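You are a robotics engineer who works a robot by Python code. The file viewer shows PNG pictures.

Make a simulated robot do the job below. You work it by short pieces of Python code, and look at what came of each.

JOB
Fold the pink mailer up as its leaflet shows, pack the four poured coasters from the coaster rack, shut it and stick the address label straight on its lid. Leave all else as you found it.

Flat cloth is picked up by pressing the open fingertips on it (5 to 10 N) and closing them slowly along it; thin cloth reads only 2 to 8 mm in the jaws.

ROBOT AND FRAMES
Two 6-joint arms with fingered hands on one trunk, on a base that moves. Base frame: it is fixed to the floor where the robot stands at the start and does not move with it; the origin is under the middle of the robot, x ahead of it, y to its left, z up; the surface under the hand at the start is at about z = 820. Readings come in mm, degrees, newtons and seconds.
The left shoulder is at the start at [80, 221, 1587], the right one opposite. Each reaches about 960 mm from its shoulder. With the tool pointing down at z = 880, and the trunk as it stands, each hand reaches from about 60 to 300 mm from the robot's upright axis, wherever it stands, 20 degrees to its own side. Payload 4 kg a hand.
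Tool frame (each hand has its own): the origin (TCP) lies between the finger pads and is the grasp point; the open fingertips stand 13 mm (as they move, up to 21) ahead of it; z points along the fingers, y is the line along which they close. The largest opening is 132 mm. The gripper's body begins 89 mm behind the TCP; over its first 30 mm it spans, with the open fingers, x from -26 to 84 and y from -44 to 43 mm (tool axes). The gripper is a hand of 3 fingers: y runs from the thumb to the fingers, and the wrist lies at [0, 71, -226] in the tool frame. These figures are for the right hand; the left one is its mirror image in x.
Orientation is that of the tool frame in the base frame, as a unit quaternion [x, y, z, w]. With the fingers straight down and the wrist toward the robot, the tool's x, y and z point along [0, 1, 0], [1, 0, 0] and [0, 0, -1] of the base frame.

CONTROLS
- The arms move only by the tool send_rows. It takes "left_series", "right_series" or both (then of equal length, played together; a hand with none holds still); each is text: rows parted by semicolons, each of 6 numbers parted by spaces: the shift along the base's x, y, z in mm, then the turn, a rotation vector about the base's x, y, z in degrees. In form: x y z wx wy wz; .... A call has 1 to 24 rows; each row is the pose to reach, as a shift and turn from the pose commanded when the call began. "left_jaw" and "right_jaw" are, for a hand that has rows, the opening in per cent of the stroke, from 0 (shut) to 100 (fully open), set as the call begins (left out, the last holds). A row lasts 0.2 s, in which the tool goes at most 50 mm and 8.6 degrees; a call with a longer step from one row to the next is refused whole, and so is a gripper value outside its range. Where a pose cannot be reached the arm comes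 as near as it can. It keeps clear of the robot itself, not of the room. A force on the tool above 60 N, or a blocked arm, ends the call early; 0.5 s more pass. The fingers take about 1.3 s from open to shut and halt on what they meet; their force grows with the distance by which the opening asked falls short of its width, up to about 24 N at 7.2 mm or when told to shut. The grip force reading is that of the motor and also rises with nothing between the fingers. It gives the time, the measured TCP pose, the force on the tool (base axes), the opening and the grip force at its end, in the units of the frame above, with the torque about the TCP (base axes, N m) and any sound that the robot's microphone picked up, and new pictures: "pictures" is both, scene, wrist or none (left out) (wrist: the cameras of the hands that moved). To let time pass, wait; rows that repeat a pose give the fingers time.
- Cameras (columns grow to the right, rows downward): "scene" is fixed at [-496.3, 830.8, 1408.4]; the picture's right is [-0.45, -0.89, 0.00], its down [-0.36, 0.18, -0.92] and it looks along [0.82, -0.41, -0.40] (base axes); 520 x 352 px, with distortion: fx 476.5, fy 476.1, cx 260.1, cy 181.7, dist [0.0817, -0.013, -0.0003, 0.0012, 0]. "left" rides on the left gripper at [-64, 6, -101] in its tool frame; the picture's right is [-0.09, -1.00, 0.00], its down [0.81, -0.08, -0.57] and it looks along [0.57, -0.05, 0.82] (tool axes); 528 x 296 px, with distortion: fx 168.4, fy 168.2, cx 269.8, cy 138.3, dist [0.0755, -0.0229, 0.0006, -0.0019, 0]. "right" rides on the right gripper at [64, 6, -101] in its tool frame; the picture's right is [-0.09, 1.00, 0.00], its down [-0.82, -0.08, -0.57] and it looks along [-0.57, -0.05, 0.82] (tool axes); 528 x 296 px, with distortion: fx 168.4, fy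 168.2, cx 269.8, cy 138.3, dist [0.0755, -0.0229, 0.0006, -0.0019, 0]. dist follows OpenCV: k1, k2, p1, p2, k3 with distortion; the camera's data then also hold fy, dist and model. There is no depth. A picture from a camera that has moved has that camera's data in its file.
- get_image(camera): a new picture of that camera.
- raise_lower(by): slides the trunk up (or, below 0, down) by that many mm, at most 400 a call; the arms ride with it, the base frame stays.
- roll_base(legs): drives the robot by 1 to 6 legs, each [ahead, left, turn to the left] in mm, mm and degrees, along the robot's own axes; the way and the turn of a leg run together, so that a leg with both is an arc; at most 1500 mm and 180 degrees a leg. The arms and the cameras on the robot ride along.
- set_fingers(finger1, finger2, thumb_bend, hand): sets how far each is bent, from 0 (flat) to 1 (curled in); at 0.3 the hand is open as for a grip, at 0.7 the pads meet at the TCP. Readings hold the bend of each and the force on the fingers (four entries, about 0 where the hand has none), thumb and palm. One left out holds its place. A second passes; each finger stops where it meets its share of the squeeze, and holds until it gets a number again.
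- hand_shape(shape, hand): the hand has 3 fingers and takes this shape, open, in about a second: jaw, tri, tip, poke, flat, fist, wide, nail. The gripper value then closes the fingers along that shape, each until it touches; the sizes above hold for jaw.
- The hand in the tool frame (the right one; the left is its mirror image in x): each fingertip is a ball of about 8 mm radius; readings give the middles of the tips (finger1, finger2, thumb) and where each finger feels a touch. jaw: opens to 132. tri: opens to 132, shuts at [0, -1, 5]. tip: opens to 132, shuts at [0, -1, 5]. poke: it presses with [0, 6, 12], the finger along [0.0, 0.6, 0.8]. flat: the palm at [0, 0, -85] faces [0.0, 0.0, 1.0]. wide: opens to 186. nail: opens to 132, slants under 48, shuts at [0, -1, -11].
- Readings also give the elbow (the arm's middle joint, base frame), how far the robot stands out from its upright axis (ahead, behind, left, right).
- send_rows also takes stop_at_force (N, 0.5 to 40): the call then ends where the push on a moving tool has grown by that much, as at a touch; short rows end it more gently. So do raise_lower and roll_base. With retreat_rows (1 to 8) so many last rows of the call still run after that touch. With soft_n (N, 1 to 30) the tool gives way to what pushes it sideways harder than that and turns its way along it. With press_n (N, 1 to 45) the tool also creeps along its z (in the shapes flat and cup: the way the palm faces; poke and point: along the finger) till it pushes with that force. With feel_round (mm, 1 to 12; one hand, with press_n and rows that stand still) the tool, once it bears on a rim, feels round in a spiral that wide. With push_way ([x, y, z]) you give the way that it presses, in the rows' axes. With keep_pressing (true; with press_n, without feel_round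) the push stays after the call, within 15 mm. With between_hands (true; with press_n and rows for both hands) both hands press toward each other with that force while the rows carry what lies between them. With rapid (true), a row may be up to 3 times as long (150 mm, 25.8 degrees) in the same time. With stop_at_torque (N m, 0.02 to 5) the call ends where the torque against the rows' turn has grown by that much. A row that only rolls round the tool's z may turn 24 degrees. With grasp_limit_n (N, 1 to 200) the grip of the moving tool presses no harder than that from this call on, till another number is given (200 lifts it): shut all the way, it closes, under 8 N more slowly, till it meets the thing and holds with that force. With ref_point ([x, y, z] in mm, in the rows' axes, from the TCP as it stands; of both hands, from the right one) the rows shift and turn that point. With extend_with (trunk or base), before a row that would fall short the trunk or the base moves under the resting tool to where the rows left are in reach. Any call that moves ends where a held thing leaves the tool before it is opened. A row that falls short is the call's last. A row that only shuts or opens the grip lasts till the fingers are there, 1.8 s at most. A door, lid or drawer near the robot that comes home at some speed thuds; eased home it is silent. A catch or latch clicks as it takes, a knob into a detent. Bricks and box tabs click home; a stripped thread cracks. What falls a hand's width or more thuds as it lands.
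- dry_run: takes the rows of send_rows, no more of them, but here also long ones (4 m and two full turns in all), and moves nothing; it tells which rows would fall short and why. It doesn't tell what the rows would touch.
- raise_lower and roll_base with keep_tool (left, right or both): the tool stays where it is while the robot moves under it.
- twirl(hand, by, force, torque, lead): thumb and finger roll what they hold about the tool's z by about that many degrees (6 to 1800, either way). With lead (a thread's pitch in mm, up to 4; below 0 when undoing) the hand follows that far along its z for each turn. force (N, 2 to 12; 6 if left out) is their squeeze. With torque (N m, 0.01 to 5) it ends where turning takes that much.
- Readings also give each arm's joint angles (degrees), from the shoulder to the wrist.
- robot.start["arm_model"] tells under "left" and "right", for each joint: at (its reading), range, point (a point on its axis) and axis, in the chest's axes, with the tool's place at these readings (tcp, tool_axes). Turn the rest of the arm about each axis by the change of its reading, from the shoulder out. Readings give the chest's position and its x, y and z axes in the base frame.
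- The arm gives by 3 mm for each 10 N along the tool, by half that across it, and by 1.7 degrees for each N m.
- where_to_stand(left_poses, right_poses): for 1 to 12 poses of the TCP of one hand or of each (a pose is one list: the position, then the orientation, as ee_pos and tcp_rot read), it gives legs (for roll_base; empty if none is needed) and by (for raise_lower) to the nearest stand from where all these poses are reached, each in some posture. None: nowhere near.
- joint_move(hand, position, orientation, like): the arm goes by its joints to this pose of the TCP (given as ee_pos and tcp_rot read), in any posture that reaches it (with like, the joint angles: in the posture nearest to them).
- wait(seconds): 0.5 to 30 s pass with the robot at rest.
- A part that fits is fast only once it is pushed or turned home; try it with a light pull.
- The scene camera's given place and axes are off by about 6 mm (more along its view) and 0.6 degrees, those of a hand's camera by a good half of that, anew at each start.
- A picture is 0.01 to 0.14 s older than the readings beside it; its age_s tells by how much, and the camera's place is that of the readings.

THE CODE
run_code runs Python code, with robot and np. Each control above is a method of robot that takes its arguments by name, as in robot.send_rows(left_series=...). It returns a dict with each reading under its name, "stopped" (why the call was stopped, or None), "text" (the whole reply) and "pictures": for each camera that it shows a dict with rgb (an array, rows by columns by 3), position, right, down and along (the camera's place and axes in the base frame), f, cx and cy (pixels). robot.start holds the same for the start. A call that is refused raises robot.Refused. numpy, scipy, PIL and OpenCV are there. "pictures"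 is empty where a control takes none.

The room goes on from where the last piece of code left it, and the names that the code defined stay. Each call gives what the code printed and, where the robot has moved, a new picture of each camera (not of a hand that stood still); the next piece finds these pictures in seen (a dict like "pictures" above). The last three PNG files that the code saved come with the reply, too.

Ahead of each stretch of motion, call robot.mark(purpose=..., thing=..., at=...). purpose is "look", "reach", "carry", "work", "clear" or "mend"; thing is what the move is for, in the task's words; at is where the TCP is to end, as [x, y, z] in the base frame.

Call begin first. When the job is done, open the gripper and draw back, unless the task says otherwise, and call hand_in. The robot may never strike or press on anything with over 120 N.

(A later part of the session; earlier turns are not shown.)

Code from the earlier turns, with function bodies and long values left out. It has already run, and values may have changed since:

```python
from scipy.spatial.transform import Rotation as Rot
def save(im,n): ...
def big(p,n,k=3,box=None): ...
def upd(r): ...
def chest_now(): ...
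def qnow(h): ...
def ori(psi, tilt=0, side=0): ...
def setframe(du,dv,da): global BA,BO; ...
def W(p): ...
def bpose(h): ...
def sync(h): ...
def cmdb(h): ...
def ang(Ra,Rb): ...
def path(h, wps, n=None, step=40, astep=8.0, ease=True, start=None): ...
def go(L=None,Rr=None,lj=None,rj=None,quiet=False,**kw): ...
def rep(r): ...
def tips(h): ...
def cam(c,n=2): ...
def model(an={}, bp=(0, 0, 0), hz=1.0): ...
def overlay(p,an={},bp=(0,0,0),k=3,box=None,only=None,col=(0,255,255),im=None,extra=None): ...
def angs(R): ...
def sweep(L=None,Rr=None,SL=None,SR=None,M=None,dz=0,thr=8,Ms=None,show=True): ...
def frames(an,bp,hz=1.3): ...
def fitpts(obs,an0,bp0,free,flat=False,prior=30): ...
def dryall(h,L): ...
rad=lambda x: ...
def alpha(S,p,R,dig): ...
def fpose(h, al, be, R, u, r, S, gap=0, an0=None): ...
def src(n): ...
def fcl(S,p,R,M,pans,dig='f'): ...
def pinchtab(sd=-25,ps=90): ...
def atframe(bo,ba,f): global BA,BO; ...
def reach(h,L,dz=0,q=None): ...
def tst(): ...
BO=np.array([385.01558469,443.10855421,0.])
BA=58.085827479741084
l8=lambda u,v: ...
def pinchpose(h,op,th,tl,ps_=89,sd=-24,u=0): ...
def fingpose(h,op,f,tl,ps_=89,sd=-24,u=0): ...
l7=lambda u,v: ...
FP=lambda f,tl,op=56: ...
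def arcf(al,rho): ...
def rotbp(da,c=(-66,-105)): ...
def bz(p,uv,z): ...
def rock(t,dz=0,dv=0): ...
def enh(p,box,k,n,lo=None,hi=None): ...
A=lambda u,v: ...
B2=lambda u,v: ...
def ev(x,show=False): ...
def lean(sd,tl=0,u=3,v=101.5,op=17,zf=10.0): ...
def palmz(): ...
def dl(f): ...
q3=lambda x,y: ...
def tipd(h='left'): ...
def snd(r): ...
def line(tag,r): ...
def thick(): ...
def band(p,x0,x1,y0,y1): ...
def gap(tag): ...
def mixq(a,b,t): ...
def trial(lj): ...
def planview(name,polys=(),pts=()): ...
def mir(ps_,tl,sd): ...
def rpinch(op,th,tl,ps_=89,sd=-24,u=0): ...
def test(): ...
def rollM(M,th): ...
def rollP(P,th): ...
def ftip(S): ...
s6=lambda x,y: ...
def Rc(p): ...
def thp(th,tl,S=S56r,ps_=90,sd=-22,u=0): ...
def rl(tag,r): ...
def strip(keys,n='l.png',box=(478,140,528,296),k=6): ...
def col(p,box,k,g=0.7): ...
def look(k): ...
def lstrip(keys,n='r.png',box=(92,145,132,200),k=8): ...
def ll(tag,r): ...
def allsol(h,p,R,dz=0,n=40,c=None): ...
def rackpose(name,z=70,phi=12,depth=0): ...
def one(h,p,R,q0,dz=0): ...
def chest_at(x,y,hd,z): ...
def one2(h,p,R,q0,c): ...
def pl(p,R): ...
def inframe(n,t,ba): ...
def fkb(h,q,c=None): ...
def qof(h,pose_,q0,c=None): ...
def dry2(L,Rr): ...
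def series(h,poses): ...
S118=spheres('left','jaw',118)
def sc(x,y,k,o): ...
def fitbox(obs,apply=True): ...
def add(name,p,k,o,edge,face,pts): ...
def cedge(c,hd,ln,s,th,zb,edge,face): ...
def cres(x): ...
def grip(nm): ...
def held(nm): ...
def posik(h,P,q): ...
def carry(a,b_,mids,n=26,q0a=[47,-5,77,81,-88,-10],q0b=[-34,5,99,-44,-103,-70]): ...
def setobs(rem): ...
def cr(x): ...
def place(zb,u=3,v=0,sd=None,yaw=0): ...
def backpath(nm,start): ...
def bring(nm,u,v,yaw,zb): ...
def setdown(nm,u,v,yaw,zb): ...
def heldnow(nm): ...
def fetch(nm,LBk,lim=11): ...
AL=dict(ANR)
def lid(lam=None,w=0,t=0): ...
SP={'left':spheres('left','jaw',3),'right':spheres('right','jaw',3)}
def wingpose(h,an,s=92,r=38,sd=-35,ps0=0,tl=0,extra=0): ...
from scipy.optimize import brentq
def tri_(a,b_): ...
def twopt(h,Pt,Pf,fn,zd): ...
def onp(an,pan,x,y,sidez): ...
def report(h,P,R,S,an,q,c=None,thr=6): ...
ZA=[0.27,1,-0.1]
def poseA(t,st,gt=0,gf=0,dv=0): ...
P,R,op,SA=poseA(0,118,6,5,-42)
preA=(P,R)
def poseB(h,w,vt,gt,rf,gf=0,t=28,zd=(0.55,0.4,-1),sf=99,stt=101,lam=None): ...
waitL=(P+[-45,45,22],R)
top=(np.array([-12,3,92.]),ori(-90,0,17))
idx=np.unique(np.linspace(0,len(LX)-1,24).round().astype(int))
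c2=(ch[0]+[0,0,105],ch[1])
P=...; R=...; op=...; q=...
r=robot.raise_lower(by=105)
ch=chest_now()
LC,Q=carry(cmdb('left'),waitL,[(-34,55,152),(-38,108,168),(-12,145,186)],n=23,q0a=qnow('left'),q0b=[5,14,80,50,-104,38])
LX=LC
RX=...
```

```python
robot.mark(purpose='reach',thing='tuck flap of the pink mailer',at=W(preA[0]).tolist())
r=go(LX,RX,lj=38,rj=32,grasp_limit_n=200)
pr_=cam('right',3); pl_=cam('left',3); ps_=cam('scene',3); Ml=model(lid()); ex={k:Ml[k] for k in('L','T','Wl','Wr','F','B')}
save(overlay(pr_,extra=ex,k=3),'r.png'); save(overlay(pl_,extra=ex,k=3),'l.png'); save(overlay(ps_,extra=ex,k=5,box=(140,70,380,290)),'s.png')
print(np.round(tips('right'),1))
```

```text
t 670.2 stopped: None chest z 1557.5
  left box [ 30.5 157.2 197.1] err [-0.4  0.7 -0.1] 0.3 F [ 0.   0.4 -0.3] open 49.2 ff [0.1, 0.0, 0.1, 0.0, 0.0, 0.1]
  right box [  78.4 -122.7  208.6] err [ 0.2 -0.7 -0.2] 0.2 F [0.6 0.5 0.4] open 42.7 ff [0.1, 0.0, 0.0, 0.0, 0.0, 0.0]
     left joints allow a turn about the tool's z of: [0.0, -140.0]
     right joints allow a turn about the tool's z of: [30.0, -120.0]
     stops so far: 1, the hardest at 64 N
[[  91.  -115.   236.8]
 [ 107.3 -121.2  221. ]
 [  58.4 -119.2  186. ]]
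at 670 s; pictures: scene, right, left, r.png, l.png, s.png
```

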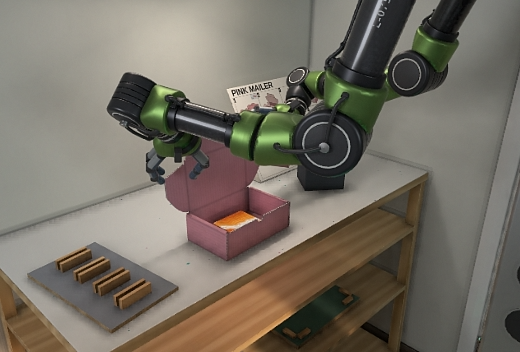

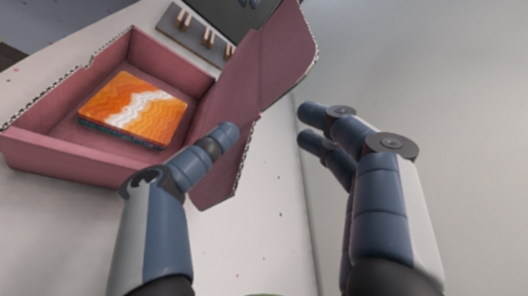

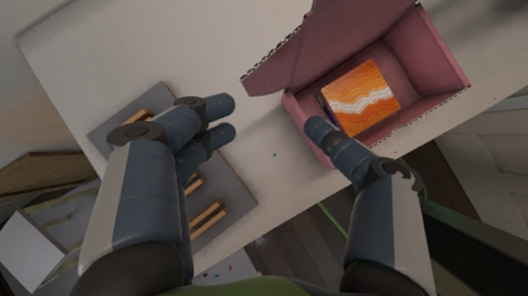

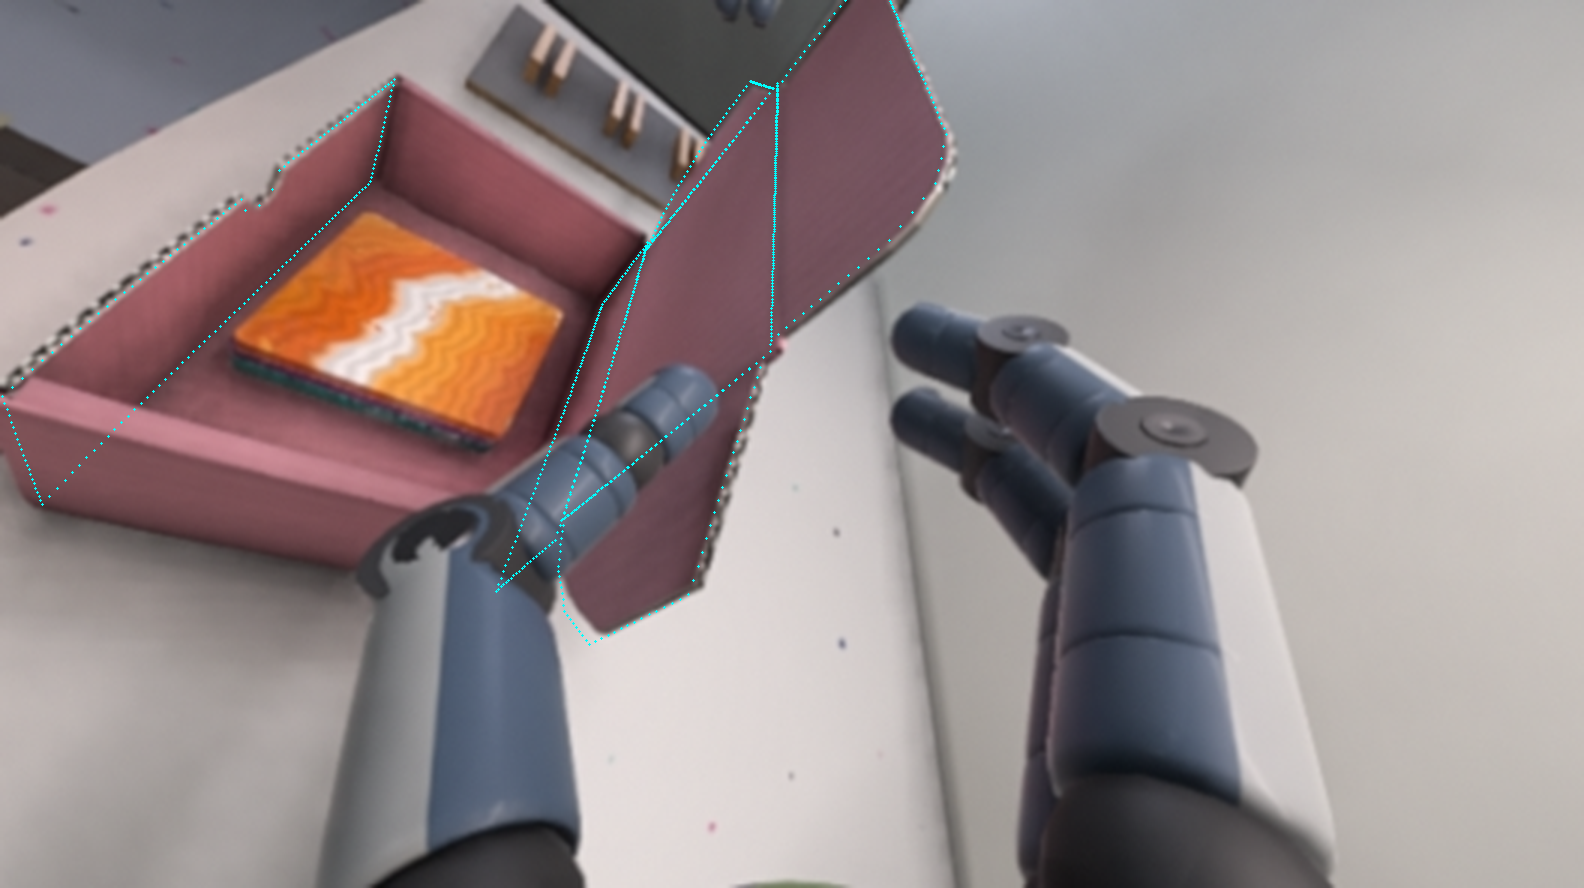

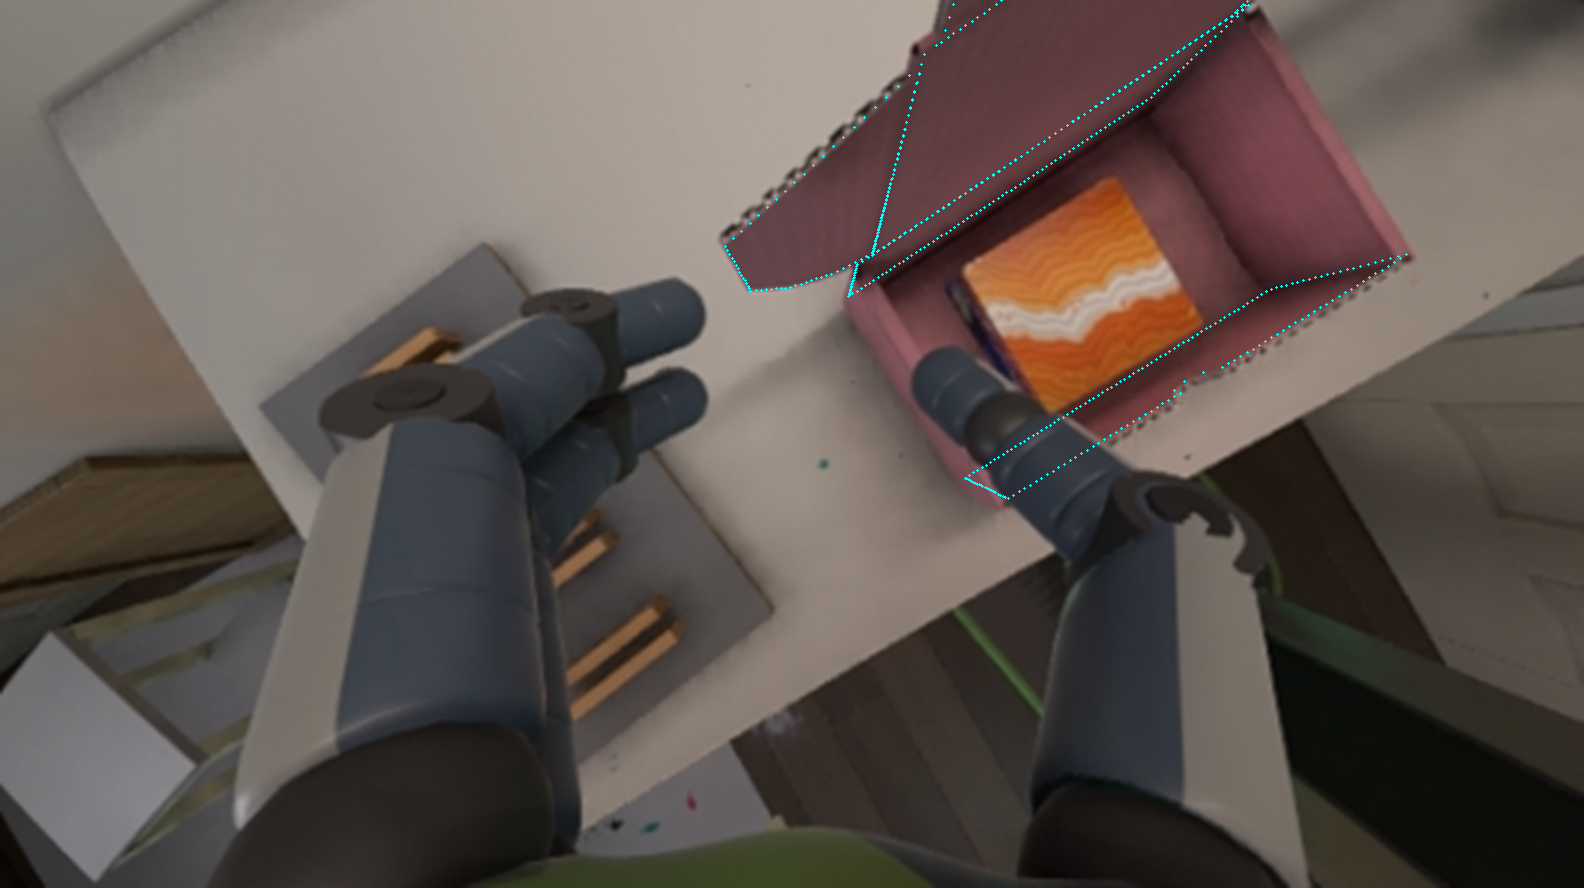

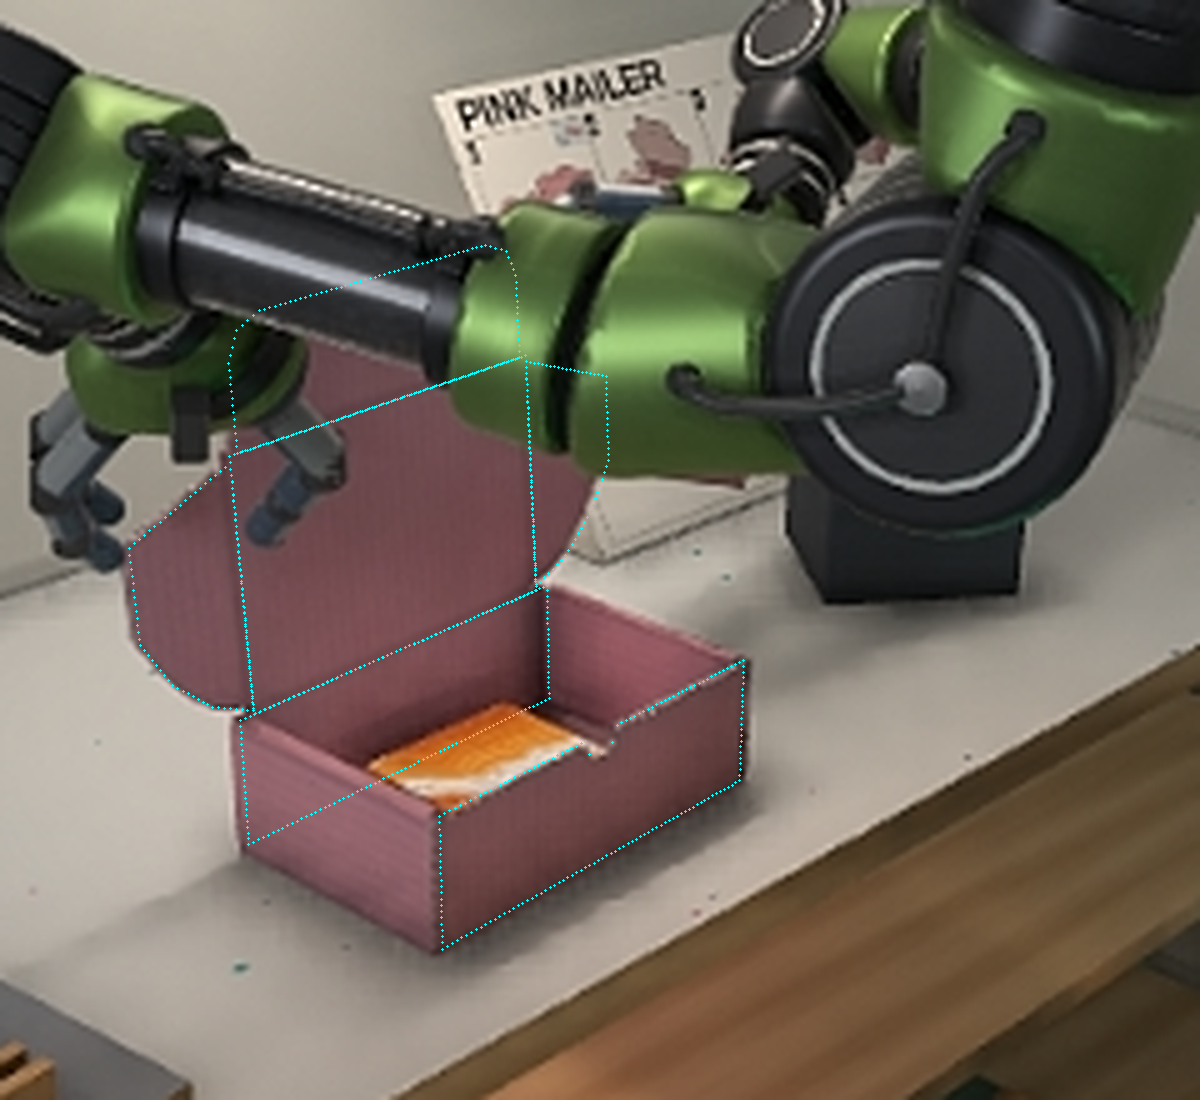

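```python
def poseA2(t,gt=2,gf=0,dv=0,op=42.7):
    st=brentq(lambda s:poseA(t,s,gt,gf,dv)[2]-op,80,128,xtol=0.1); P,R,_,S=poseA(t,st,gt,gf,dv); return P,R
L_=path('right',[poseA2(0,5,5,0)],n=3)
for t in(0,7,14,21): L_.append(poseA2(t))
robot.mark(purpose='work',thing='tuck flap of the pink mailer',at=W(poseA2(56)[0]).tolist())
r=go(None,L_); print(np.round(tips('right'),1),snd(r))
pr_=cam('right',2); Ml=model(lid(None,0,21)); ex={k:Ml[k] for k in('L','T','Wr','F','B')}
save(overlay(pr_,extra=ex,k=3),'r.png')
```

```text
t 672.3 stopped: None chest z 1557.5
  left box [ 30.6 156.9 197.4] err [-0.2  0.5  0.2] 0.3 F [ 1.6  0.  -0.5] open 49.2 ff [0.0, 0.1, 0.1, 0.0, 0.0, 0.0]
  right box [ 69.8 -78.8 208.4] err [-1.3  1.2  0.8] 0.7 F [-1.8  0.3  0.5] open 43.0 ff [3.2, 0.0, 0.0, 0.0, 4.7, 0.2]
     right_touch: [[17.4, 27.8, 4.2], -, [-6.5, -27.8, 5.9]]
     right joints allow a turn about the tool's z of: [260.0, -90.0]
     stops so far: 1, the hardest at 64 N
[[ 70.1 -71.3 240.3]
 [ 91.1 -77.4 231.5]
 [ 60.7 -75.2 179.6]] []
at 672 s; pictures: scene, right, r.png
```

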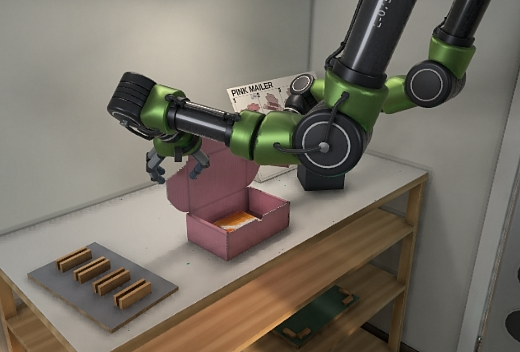

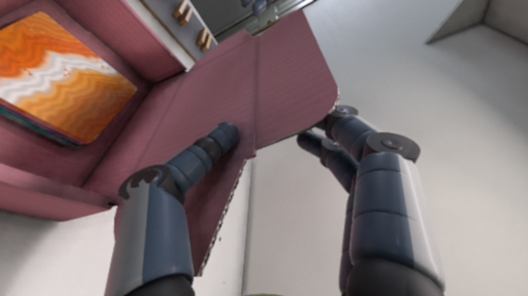

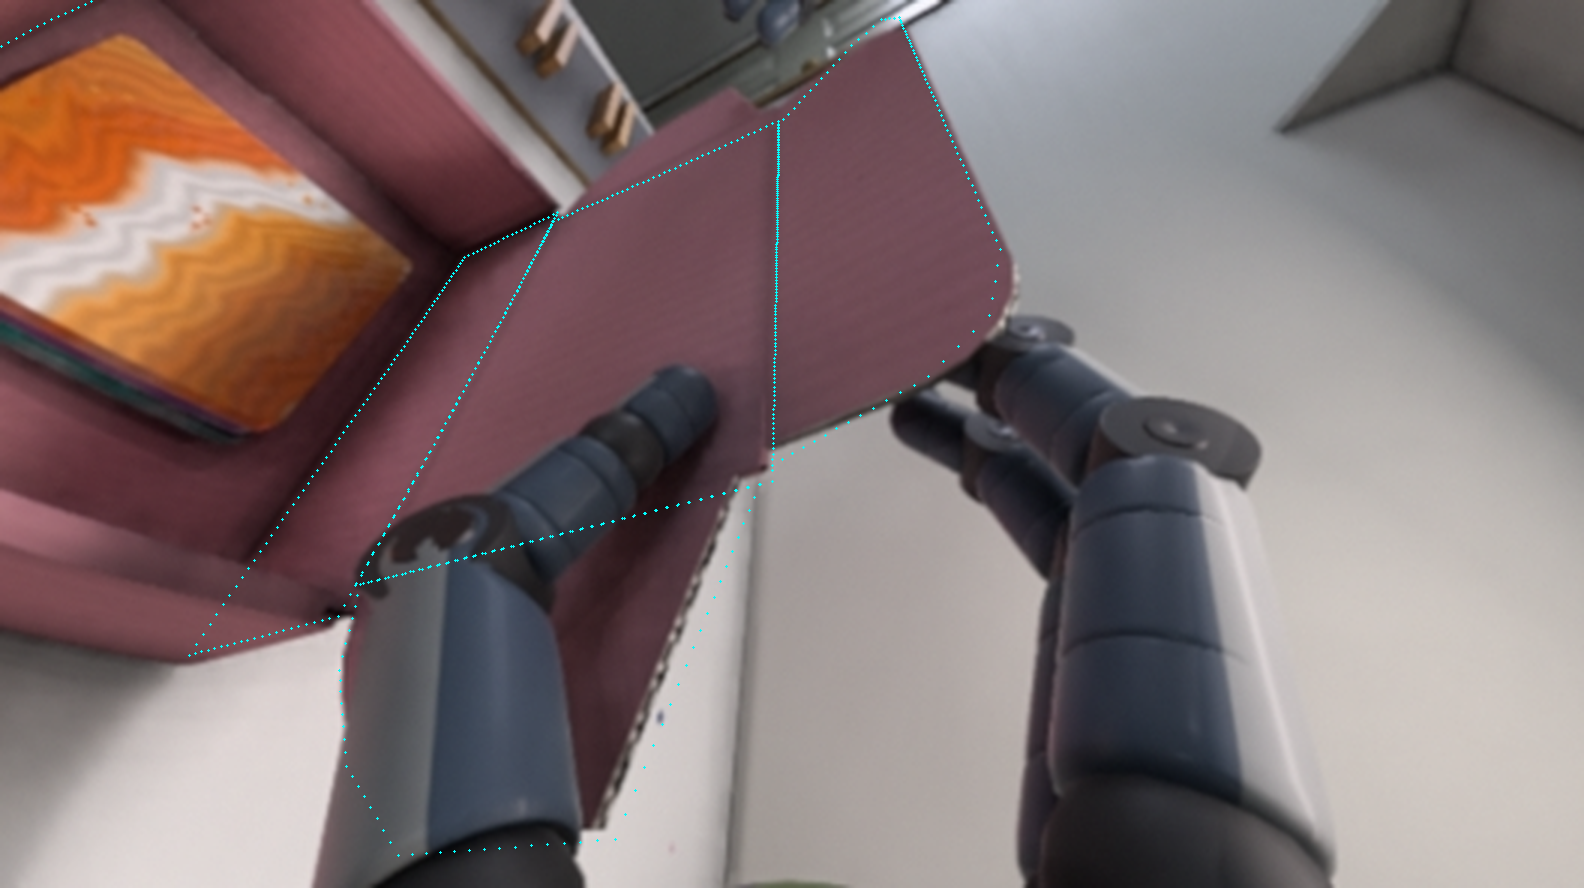

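```python
L_=[poseA2(t,gt=3) for t in(29,37,45,52,58)]
robot.mark(purpose='work',thing='tuck flap of the pink mailer',at=W(L_[-1][0]).tolist())
r=go(None,L_); print(np.round(tips('right'),1),snd(r))
pr_=cam('right',2); Ml=model(lid(None,0,58)); ex={k:Ml[k] for k in('L','T','Wr','F','B')}
save(overlay(pr_,extra=ex,k=3),'r0.png')
L_=[poseA2(45,gt=4),poseA2(32,gt=5,gf=2),poseA2(24,gt=6,gf=5,dv=-10),poseA2(22,gt=7,gf=6,dv=-28),poseA2(22,gt=8,gf=6,dv=-46)]
robot.mark(purpose='clear',thing='tuck flap of the pink mailer',at=W(L_[-1][0]).tolist())
r=go(None,L_)
pr_=cam('right',3); pl_=cam('left',3); Ml=model(lid(None,0,28)); ex={k:Ml[k] for k in('L','T','Wr','Wl','F','B')}
save(overlay(pr_,extra=ex,k=3),'r.png'); save(overlay(pl_,extra=ex,k=3),'l.png')
```

```text
t 673.8 stopped: None chest z 1555.9
  left box [ 30.2 157.  197.5] err [-0.6  0.5  0.3] 0.3 F [ 0.3  0.2 -0.3] open 49.2 ff [0.0, 0.0, 0.1, 0.0, 0.0, 0.1]
  right box [ 59.  -79.5 200.2] err [0.2 0.3 0.7] 0.7 F [-1.8 -0.4  4.4] open 43.5 ff [5.9, 0.0, 0.0, 0.1, 6.1, 0.1]
     right_touch: [[15.9, 28.0, 2.9], -, [-5.7, -32.0, 11.1]]
     right joints allow a turn about the tool's z of: [100.0, -60.0]
     stops so far: 1, the hardest at 64 N
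[[ 47.7 -71.9 231.2]
 [ 70.3 -77.3 229.5]
 [ 61.  -76.2 170. ]] []
Traceback (most recent call last):
  File "code426", line 9, in <module>
    r=go(None,L_)
  File "code11", line 84, in go
    r=robot.send_rows(**args); upd(r)
Refused: row 2 steps farther than a row can; nothing moved
at 674 s; pictures: scene, right, r0.png
```

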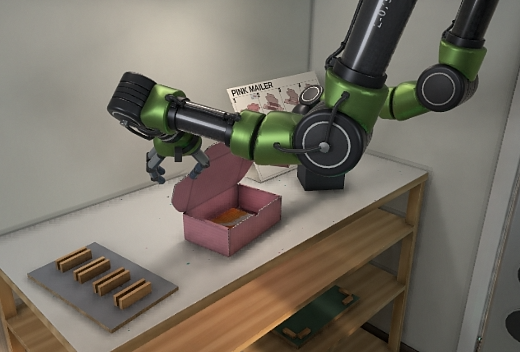

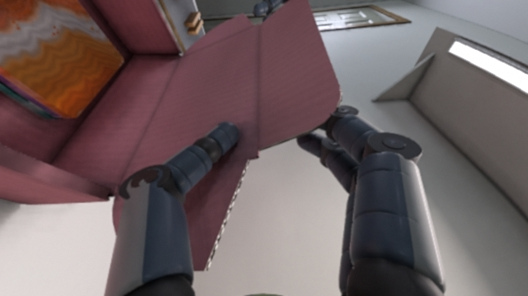

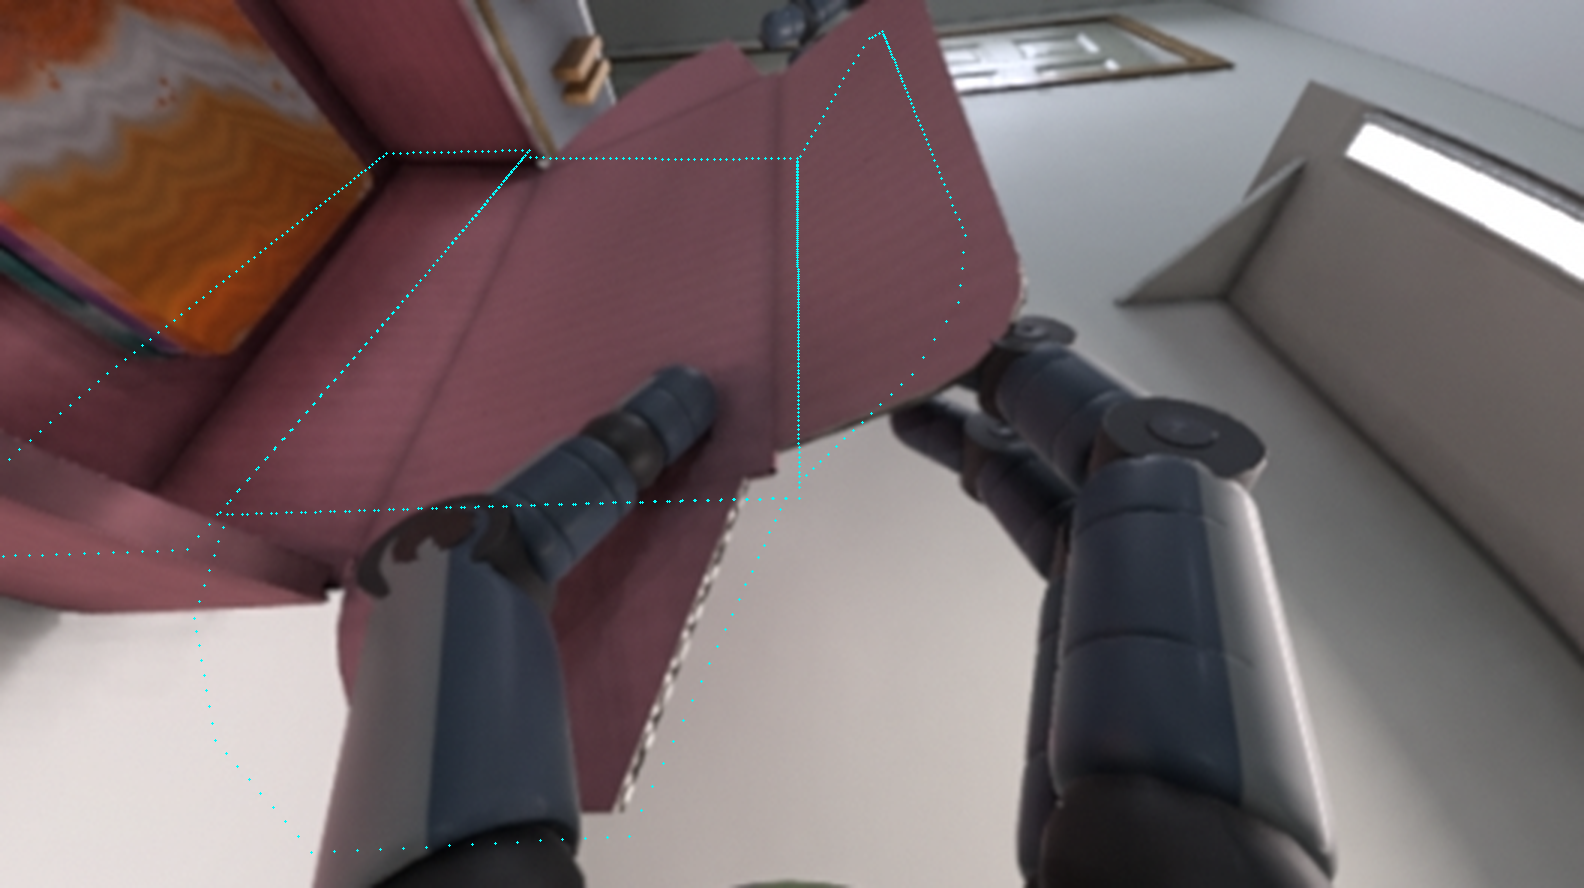

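```python
pr_=cam('right',3); pl_=cam('left',3); ps_=cam('scene',4)
big(pl_,'l.png',3); big(ps_,'s.png',8,(160,130,300,270))
```

```text
at 674 s; pictures: l.png, s.png
```

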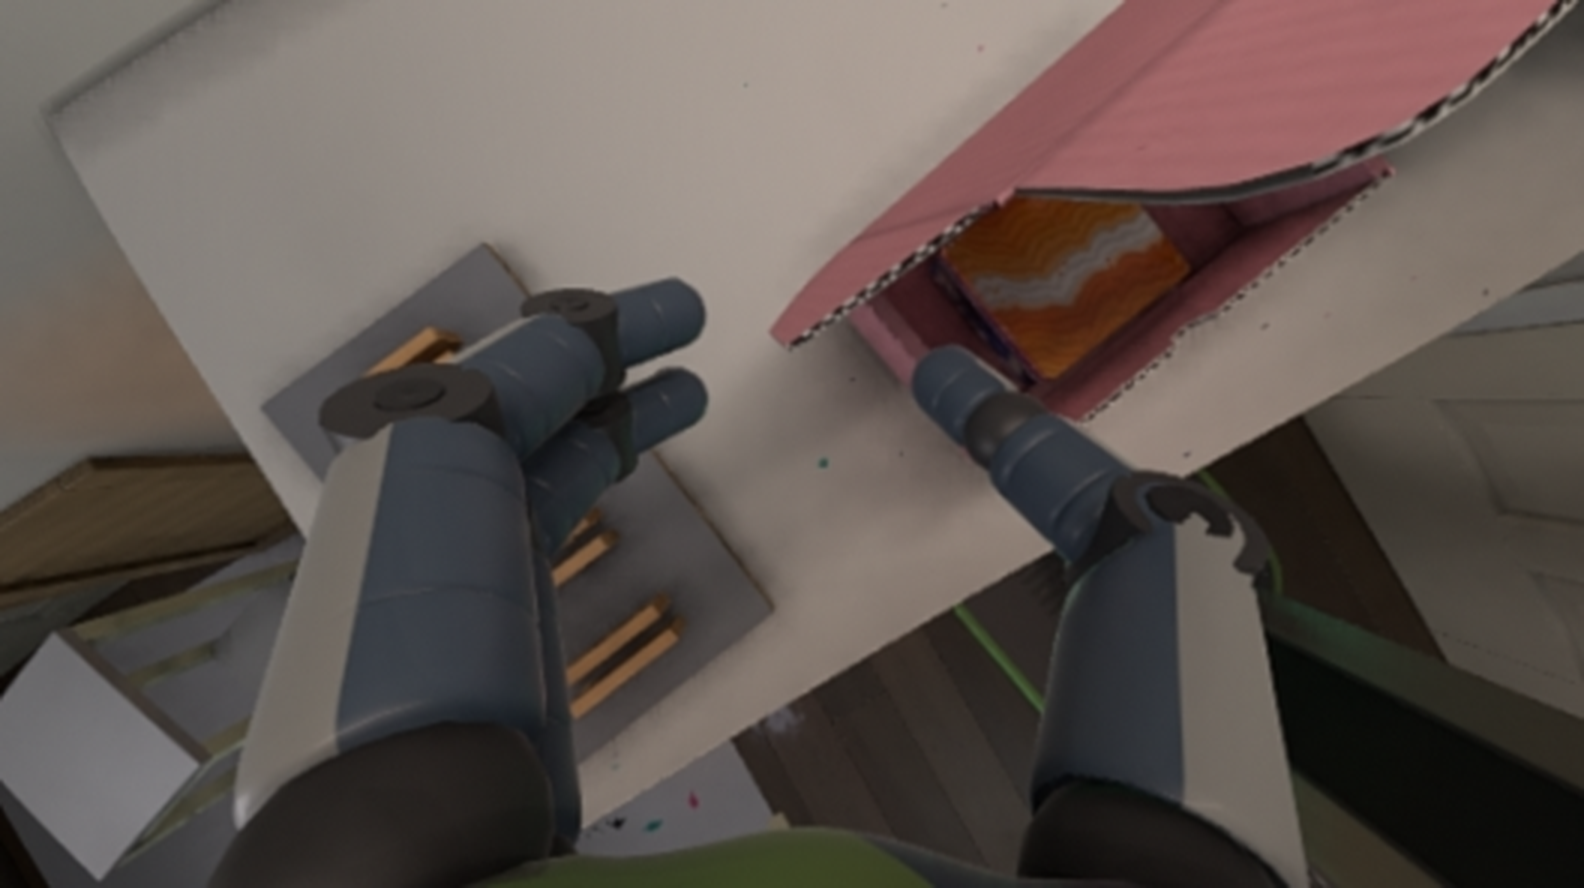

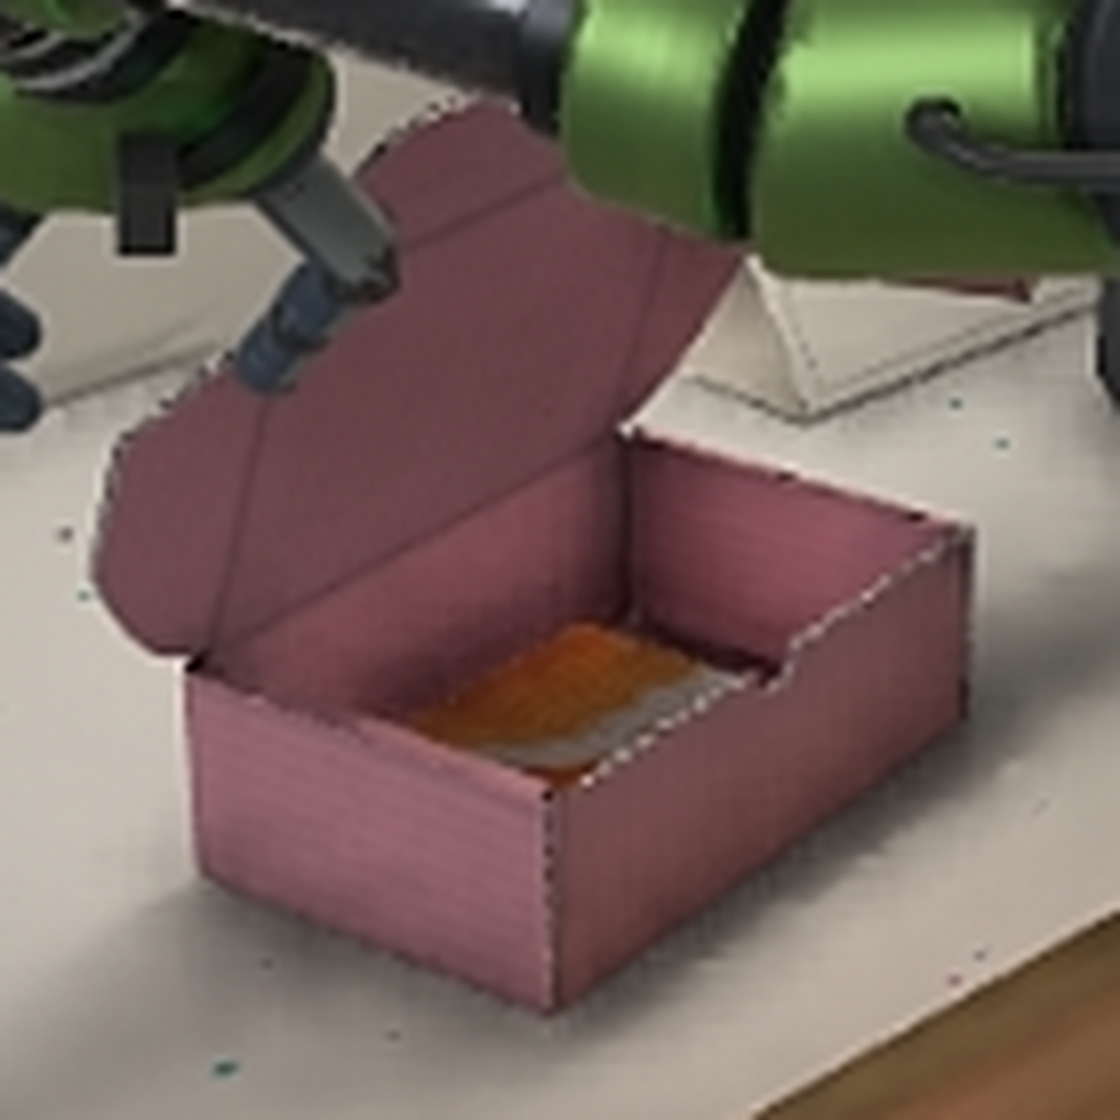

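```python
o8=(160,130)
obs=[(ps_,sc(555,1015,8,o8),'base',-66.6,109),(ps_,sc(203,876,8,o8),'base',66.6,109),(ps_,sc(966,715,8,o8),'base',-66.6,-109),
 (ps_,sc(212,652,8,o8),'L',133.7,96.6),(ps_,sc(620,430,8,o8),'L',133.7,-96.6),
 (pr_,q3(543,168),'L',133.7,96.6),(pr_,q3(772,474),'L',263.2,-96.6),(pr_,q3(783,73),'L',263.2,94),(pr_,q3(733,41),'Wl',237,156.3),(pr_,q3(618,812),'Wr',237,-156.3),(pr_,q3(1020,265),'T',325.8,-72),
 (pl_,q3(792,346),'Wl',237,156.3),(pl_,q3(1003,203),'L',263.2,96.6),(pl_,q3(1315,167),'T',325.8,72),(pl_,q3(1392,172),'F',-134.8,-106)]
an,bp=fitpts(obs,lid(20,0,20),(20,0,8),['L','T','B'],flat=True)
ex=model(an,bp); ex={k:ex[k] for k in('L','T','Wr','Wl','F','B','base')}
save(overlay(pr_,extra=ex,k=3),'r.png'); save(overlay(pl_,extra=ex,k=3),'l.png'); save(overlay(ps_,extra=ex,k=8,box=(160,130,300,270)),'s.png')
```

```text
bp [20.  -3.5  7.7] {'F': 90, 'B': 84.9, 'L': 22.7, 'EFl': 90, 'EBl': 90, 'EFr': 90, 'EBr': 90, 'Sl': 90, 'Il': 180, 'Sr': 90, 'Ir': 180, 'T': 22.7, 'Wl': 0, 'Wr': 0} err [ 0.3  0.4  0.4  0.8  2.4  3.2  0.9  2.4  1.7  1.7 10.   1.2  2.6 40.8
  0.9]
at 674 s; pictures: r.png, l.png, s.png
```

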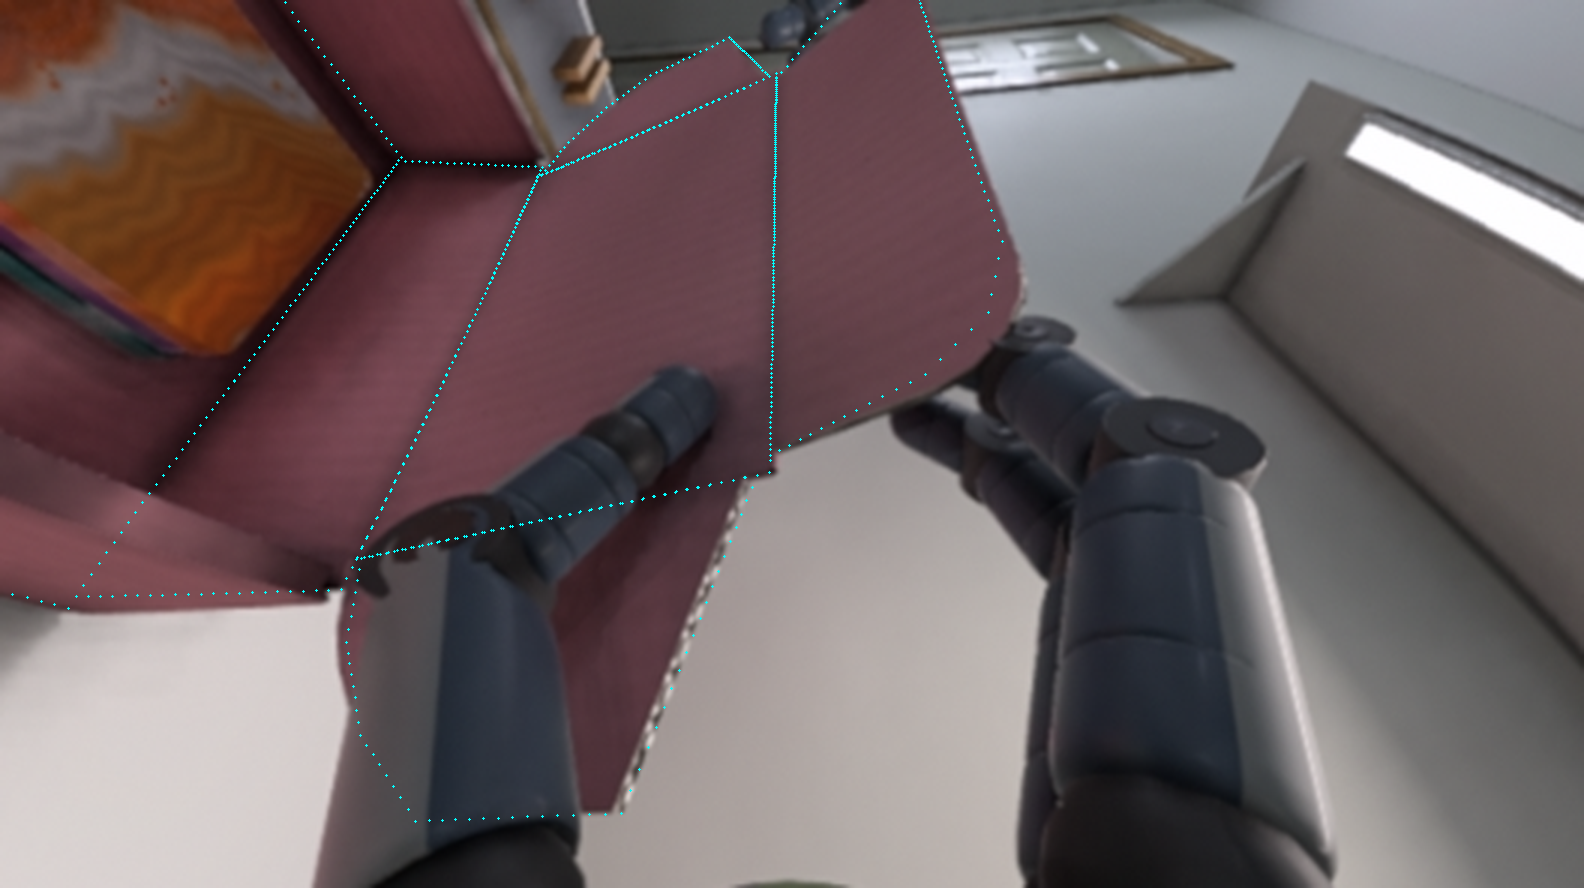

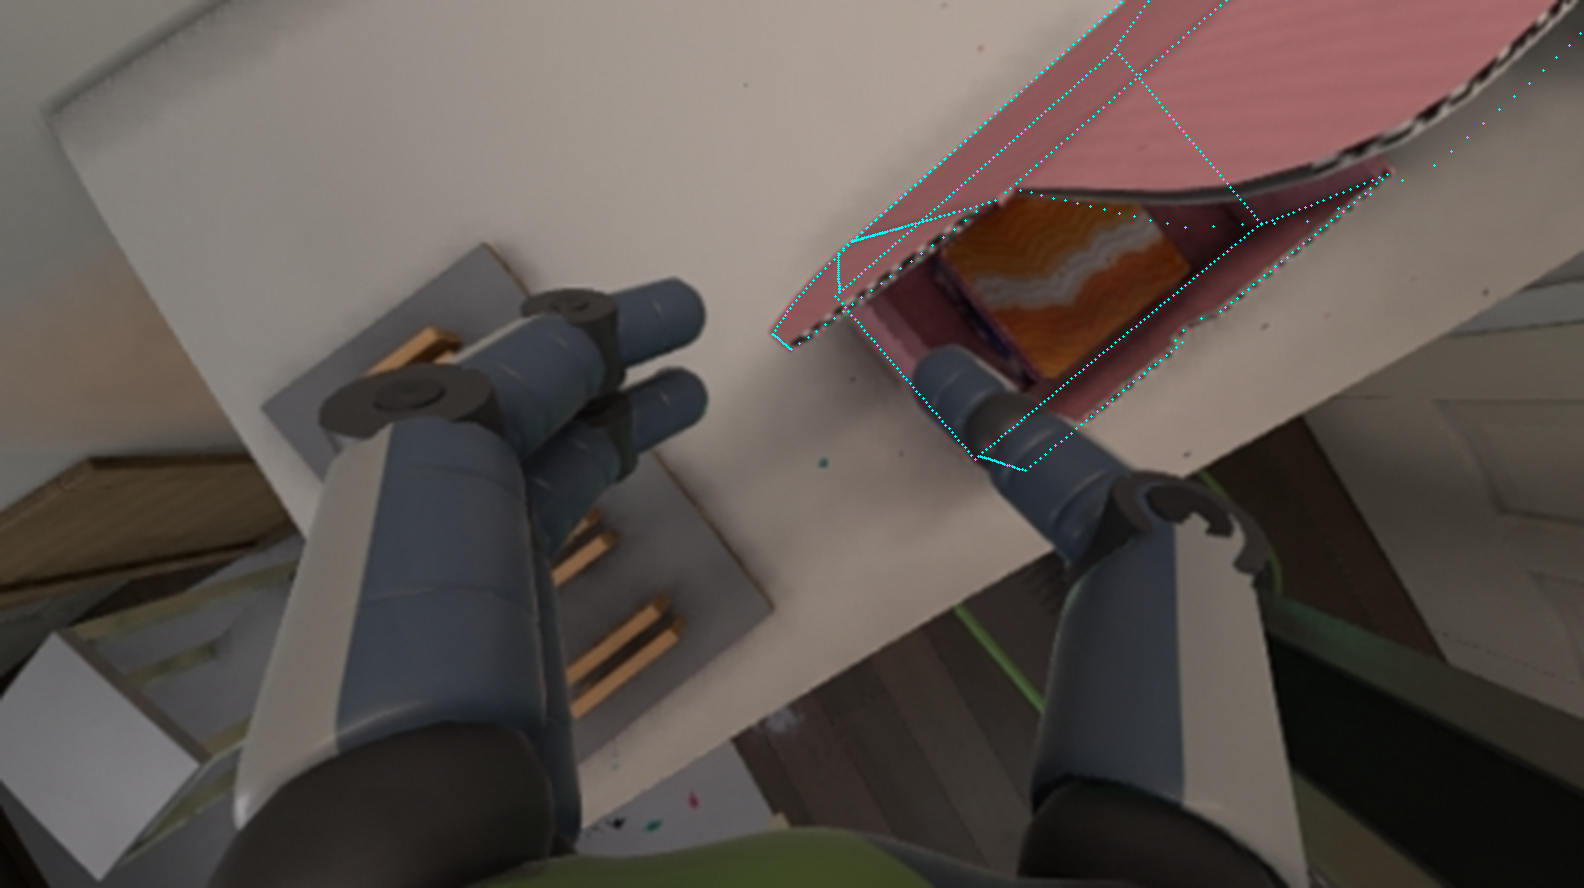

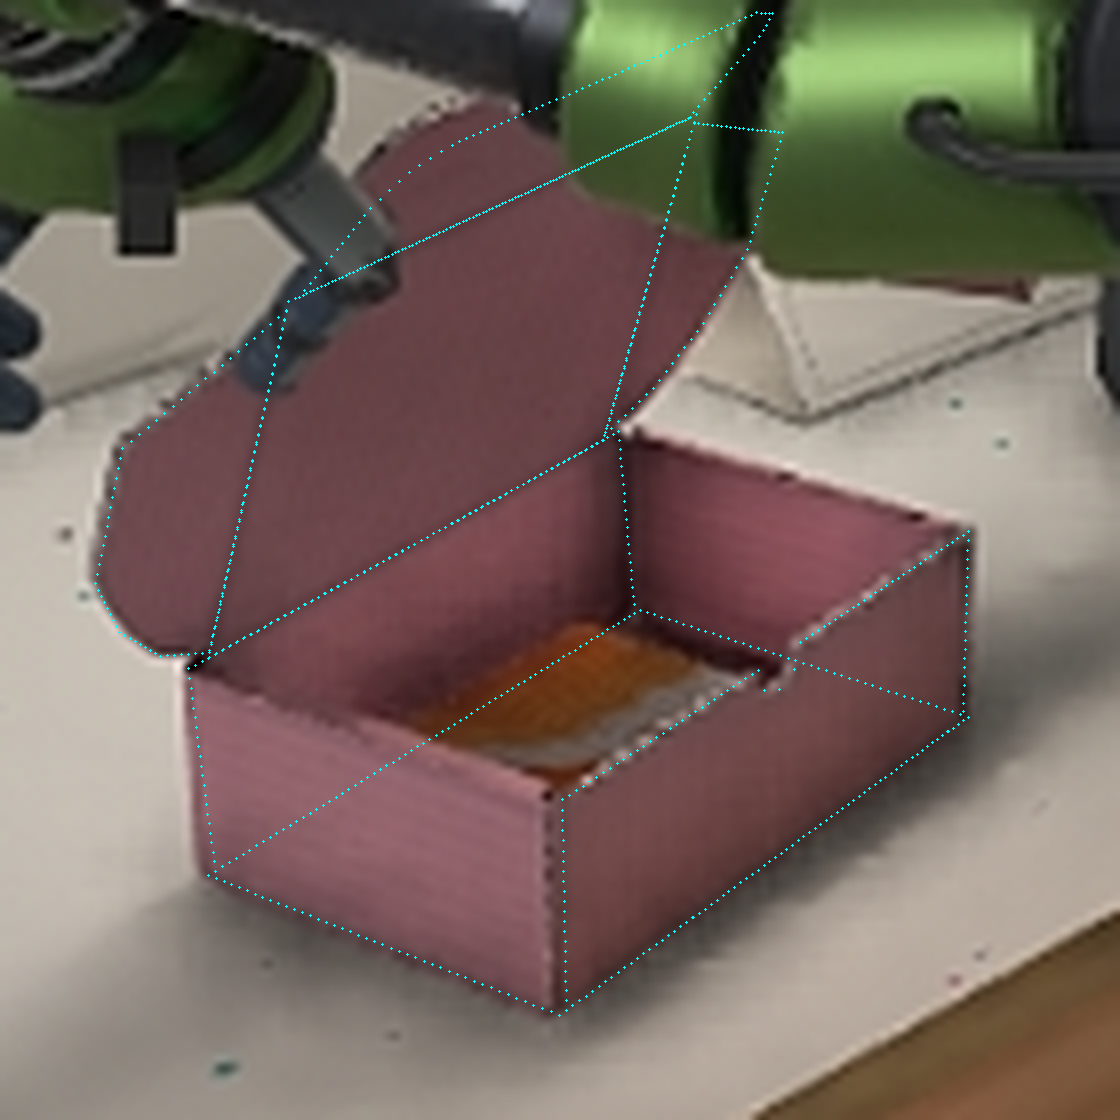

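```python
setframe(*bp[:3]); print(BO,BA)
an1=dict(AL); an1.update(B=85,L=22.7,T=19); Tf=frames(an1,(0,0,0)); tp=tips('right')
mt=(np.linalg.inv(Tf['L'])@np.r_[tp[2],1])[:3]; mf=(np.linalg.inv(Tf['T'])@np.r_[tp[0],1])[:3]; print(np.round(mt-[133.7,0,1.2],1),np.round(mf-[263.2,0,1.2],1))
zd=bpose('right')[1][:,2]; pc,Rc_=cmdb('right'); e0=pc-bpose('right')[0]
STEP=[]
q=qnow('right')
for B_,L_a,T_ in((85,22.7,19),(87,17,34),(88,13,47),(88,11,60)):
    an=dict(AL); an.update(B=B_,L=L_a,T=T_); Tf=frames(an,(0,0,0))
    P,R,op,S=twopt('right',(Tf['L']@np.r_[mt,1])[:3],(Tf['T']@np.r_[mf,1])[:3],'f1tip',zd); STEP.append((P,R,op,an)); print(round(op,1),round(ang(R,Rc_),1),end=''); q=report('right',P,R,S,an,q,chest_now(),thr=2)
print(pc)
```

```text
[453.89639415 413.43588158   0.        ] 28.32211000286828
[109.7 -77.5   8.7] [ 40.7 -71.5 -11.7]
45.6 0.5    [29, -81, 201] [0.36, 0.93, -0.0] [5, 4, 77, 51, -71, -89] 44 [139, -228] {'thtip-L': -0.9, 'th3-L': 1.1, 'f13-T': 1.3, 'f12-T': -0.2} {}
43.4 5.8    [30, -81, 202] [0.35, 0.94, 0.03] [5, 4, 76, 53, -67, -95] 48 [138, -228] {'thtip-L': -0.9, 'th3-L': 0.8, 'f12-T': 1.3} {}
40.7 11.2    [32, -81, 202] [0.34, 0.94, 0.06] [6, 4, 74, 56, -64, -102] 51 [139, -228] {'thtip-L': -0.9, 'th3-L': 0.5} {}
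37.5 17.8    [33, -81, 200] [0.31, 0.95, 0.09] [6, 4, 72, 60, -60, -110] 54 [142, -229] {'thtip-L': -0.8, 'th3-L': 0.0, 'th2-L': 1.3, 'th2-Wr': 1.6} {}
[ 28.21389336 -80.81697944 199.4848017 ]
at 674 s; pictures: none, as the robot has not moved
```

```python
robot.mark(purpose='work',thing='tuck flap of the pink mailer',at=W(STEP[3][0]).tolist())
r=go(None,path('right',[STEP[1][:2],STEP[2][:2]],n=4),rj=round((42.2-5)/1.32,1)); print(np.round(tips('right'),1),snd(r))
pr_=cam('right',2); pl_=cam('left',2); Ml=model(STEP[2][3]); ex={k:Ml[k] for k in('L','T','Wr','Wl','F','B')}
save(overlay(pr_,extra=ex,k=3),'r.png'); save(overlay(pl_,extra=ex,k=3),'l.png')
```

```text
t 676.0 stopped: None chest z 1557.4
  left box [ 32.4 157.2 197.4] err [-0.   0.2  0.2] 0.5 F [-1.  -0.  -0.2] open 49.2 ff [0.0, 0.0, 0.0, 0.0, 0.0, 0.0]
  right box [ 32.4 -80.8 202.6] err [0.6 0.1 0.8] 0.7 F [ 0.7 -1.3  0.5] open 31.5 ff [3.3, 0.1, 0.1, 0.0, 3.4, 0.1]
     right_touch: [[16.5, 22.6, 3.4], -, [-5.6, -25.6, 13.5]]
     right joints allow a turn about the tool's z of: [100.0, -50.0]
     stops so far: 1, the hardest at 64 N
[[ 18.4 -70.6 224.7]
 [ 39.9 -80.4 227.7]
 [ 38.6 -78.7 180.1]] []
at 676 s; pictures: scene, right, r.png, l.png
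```

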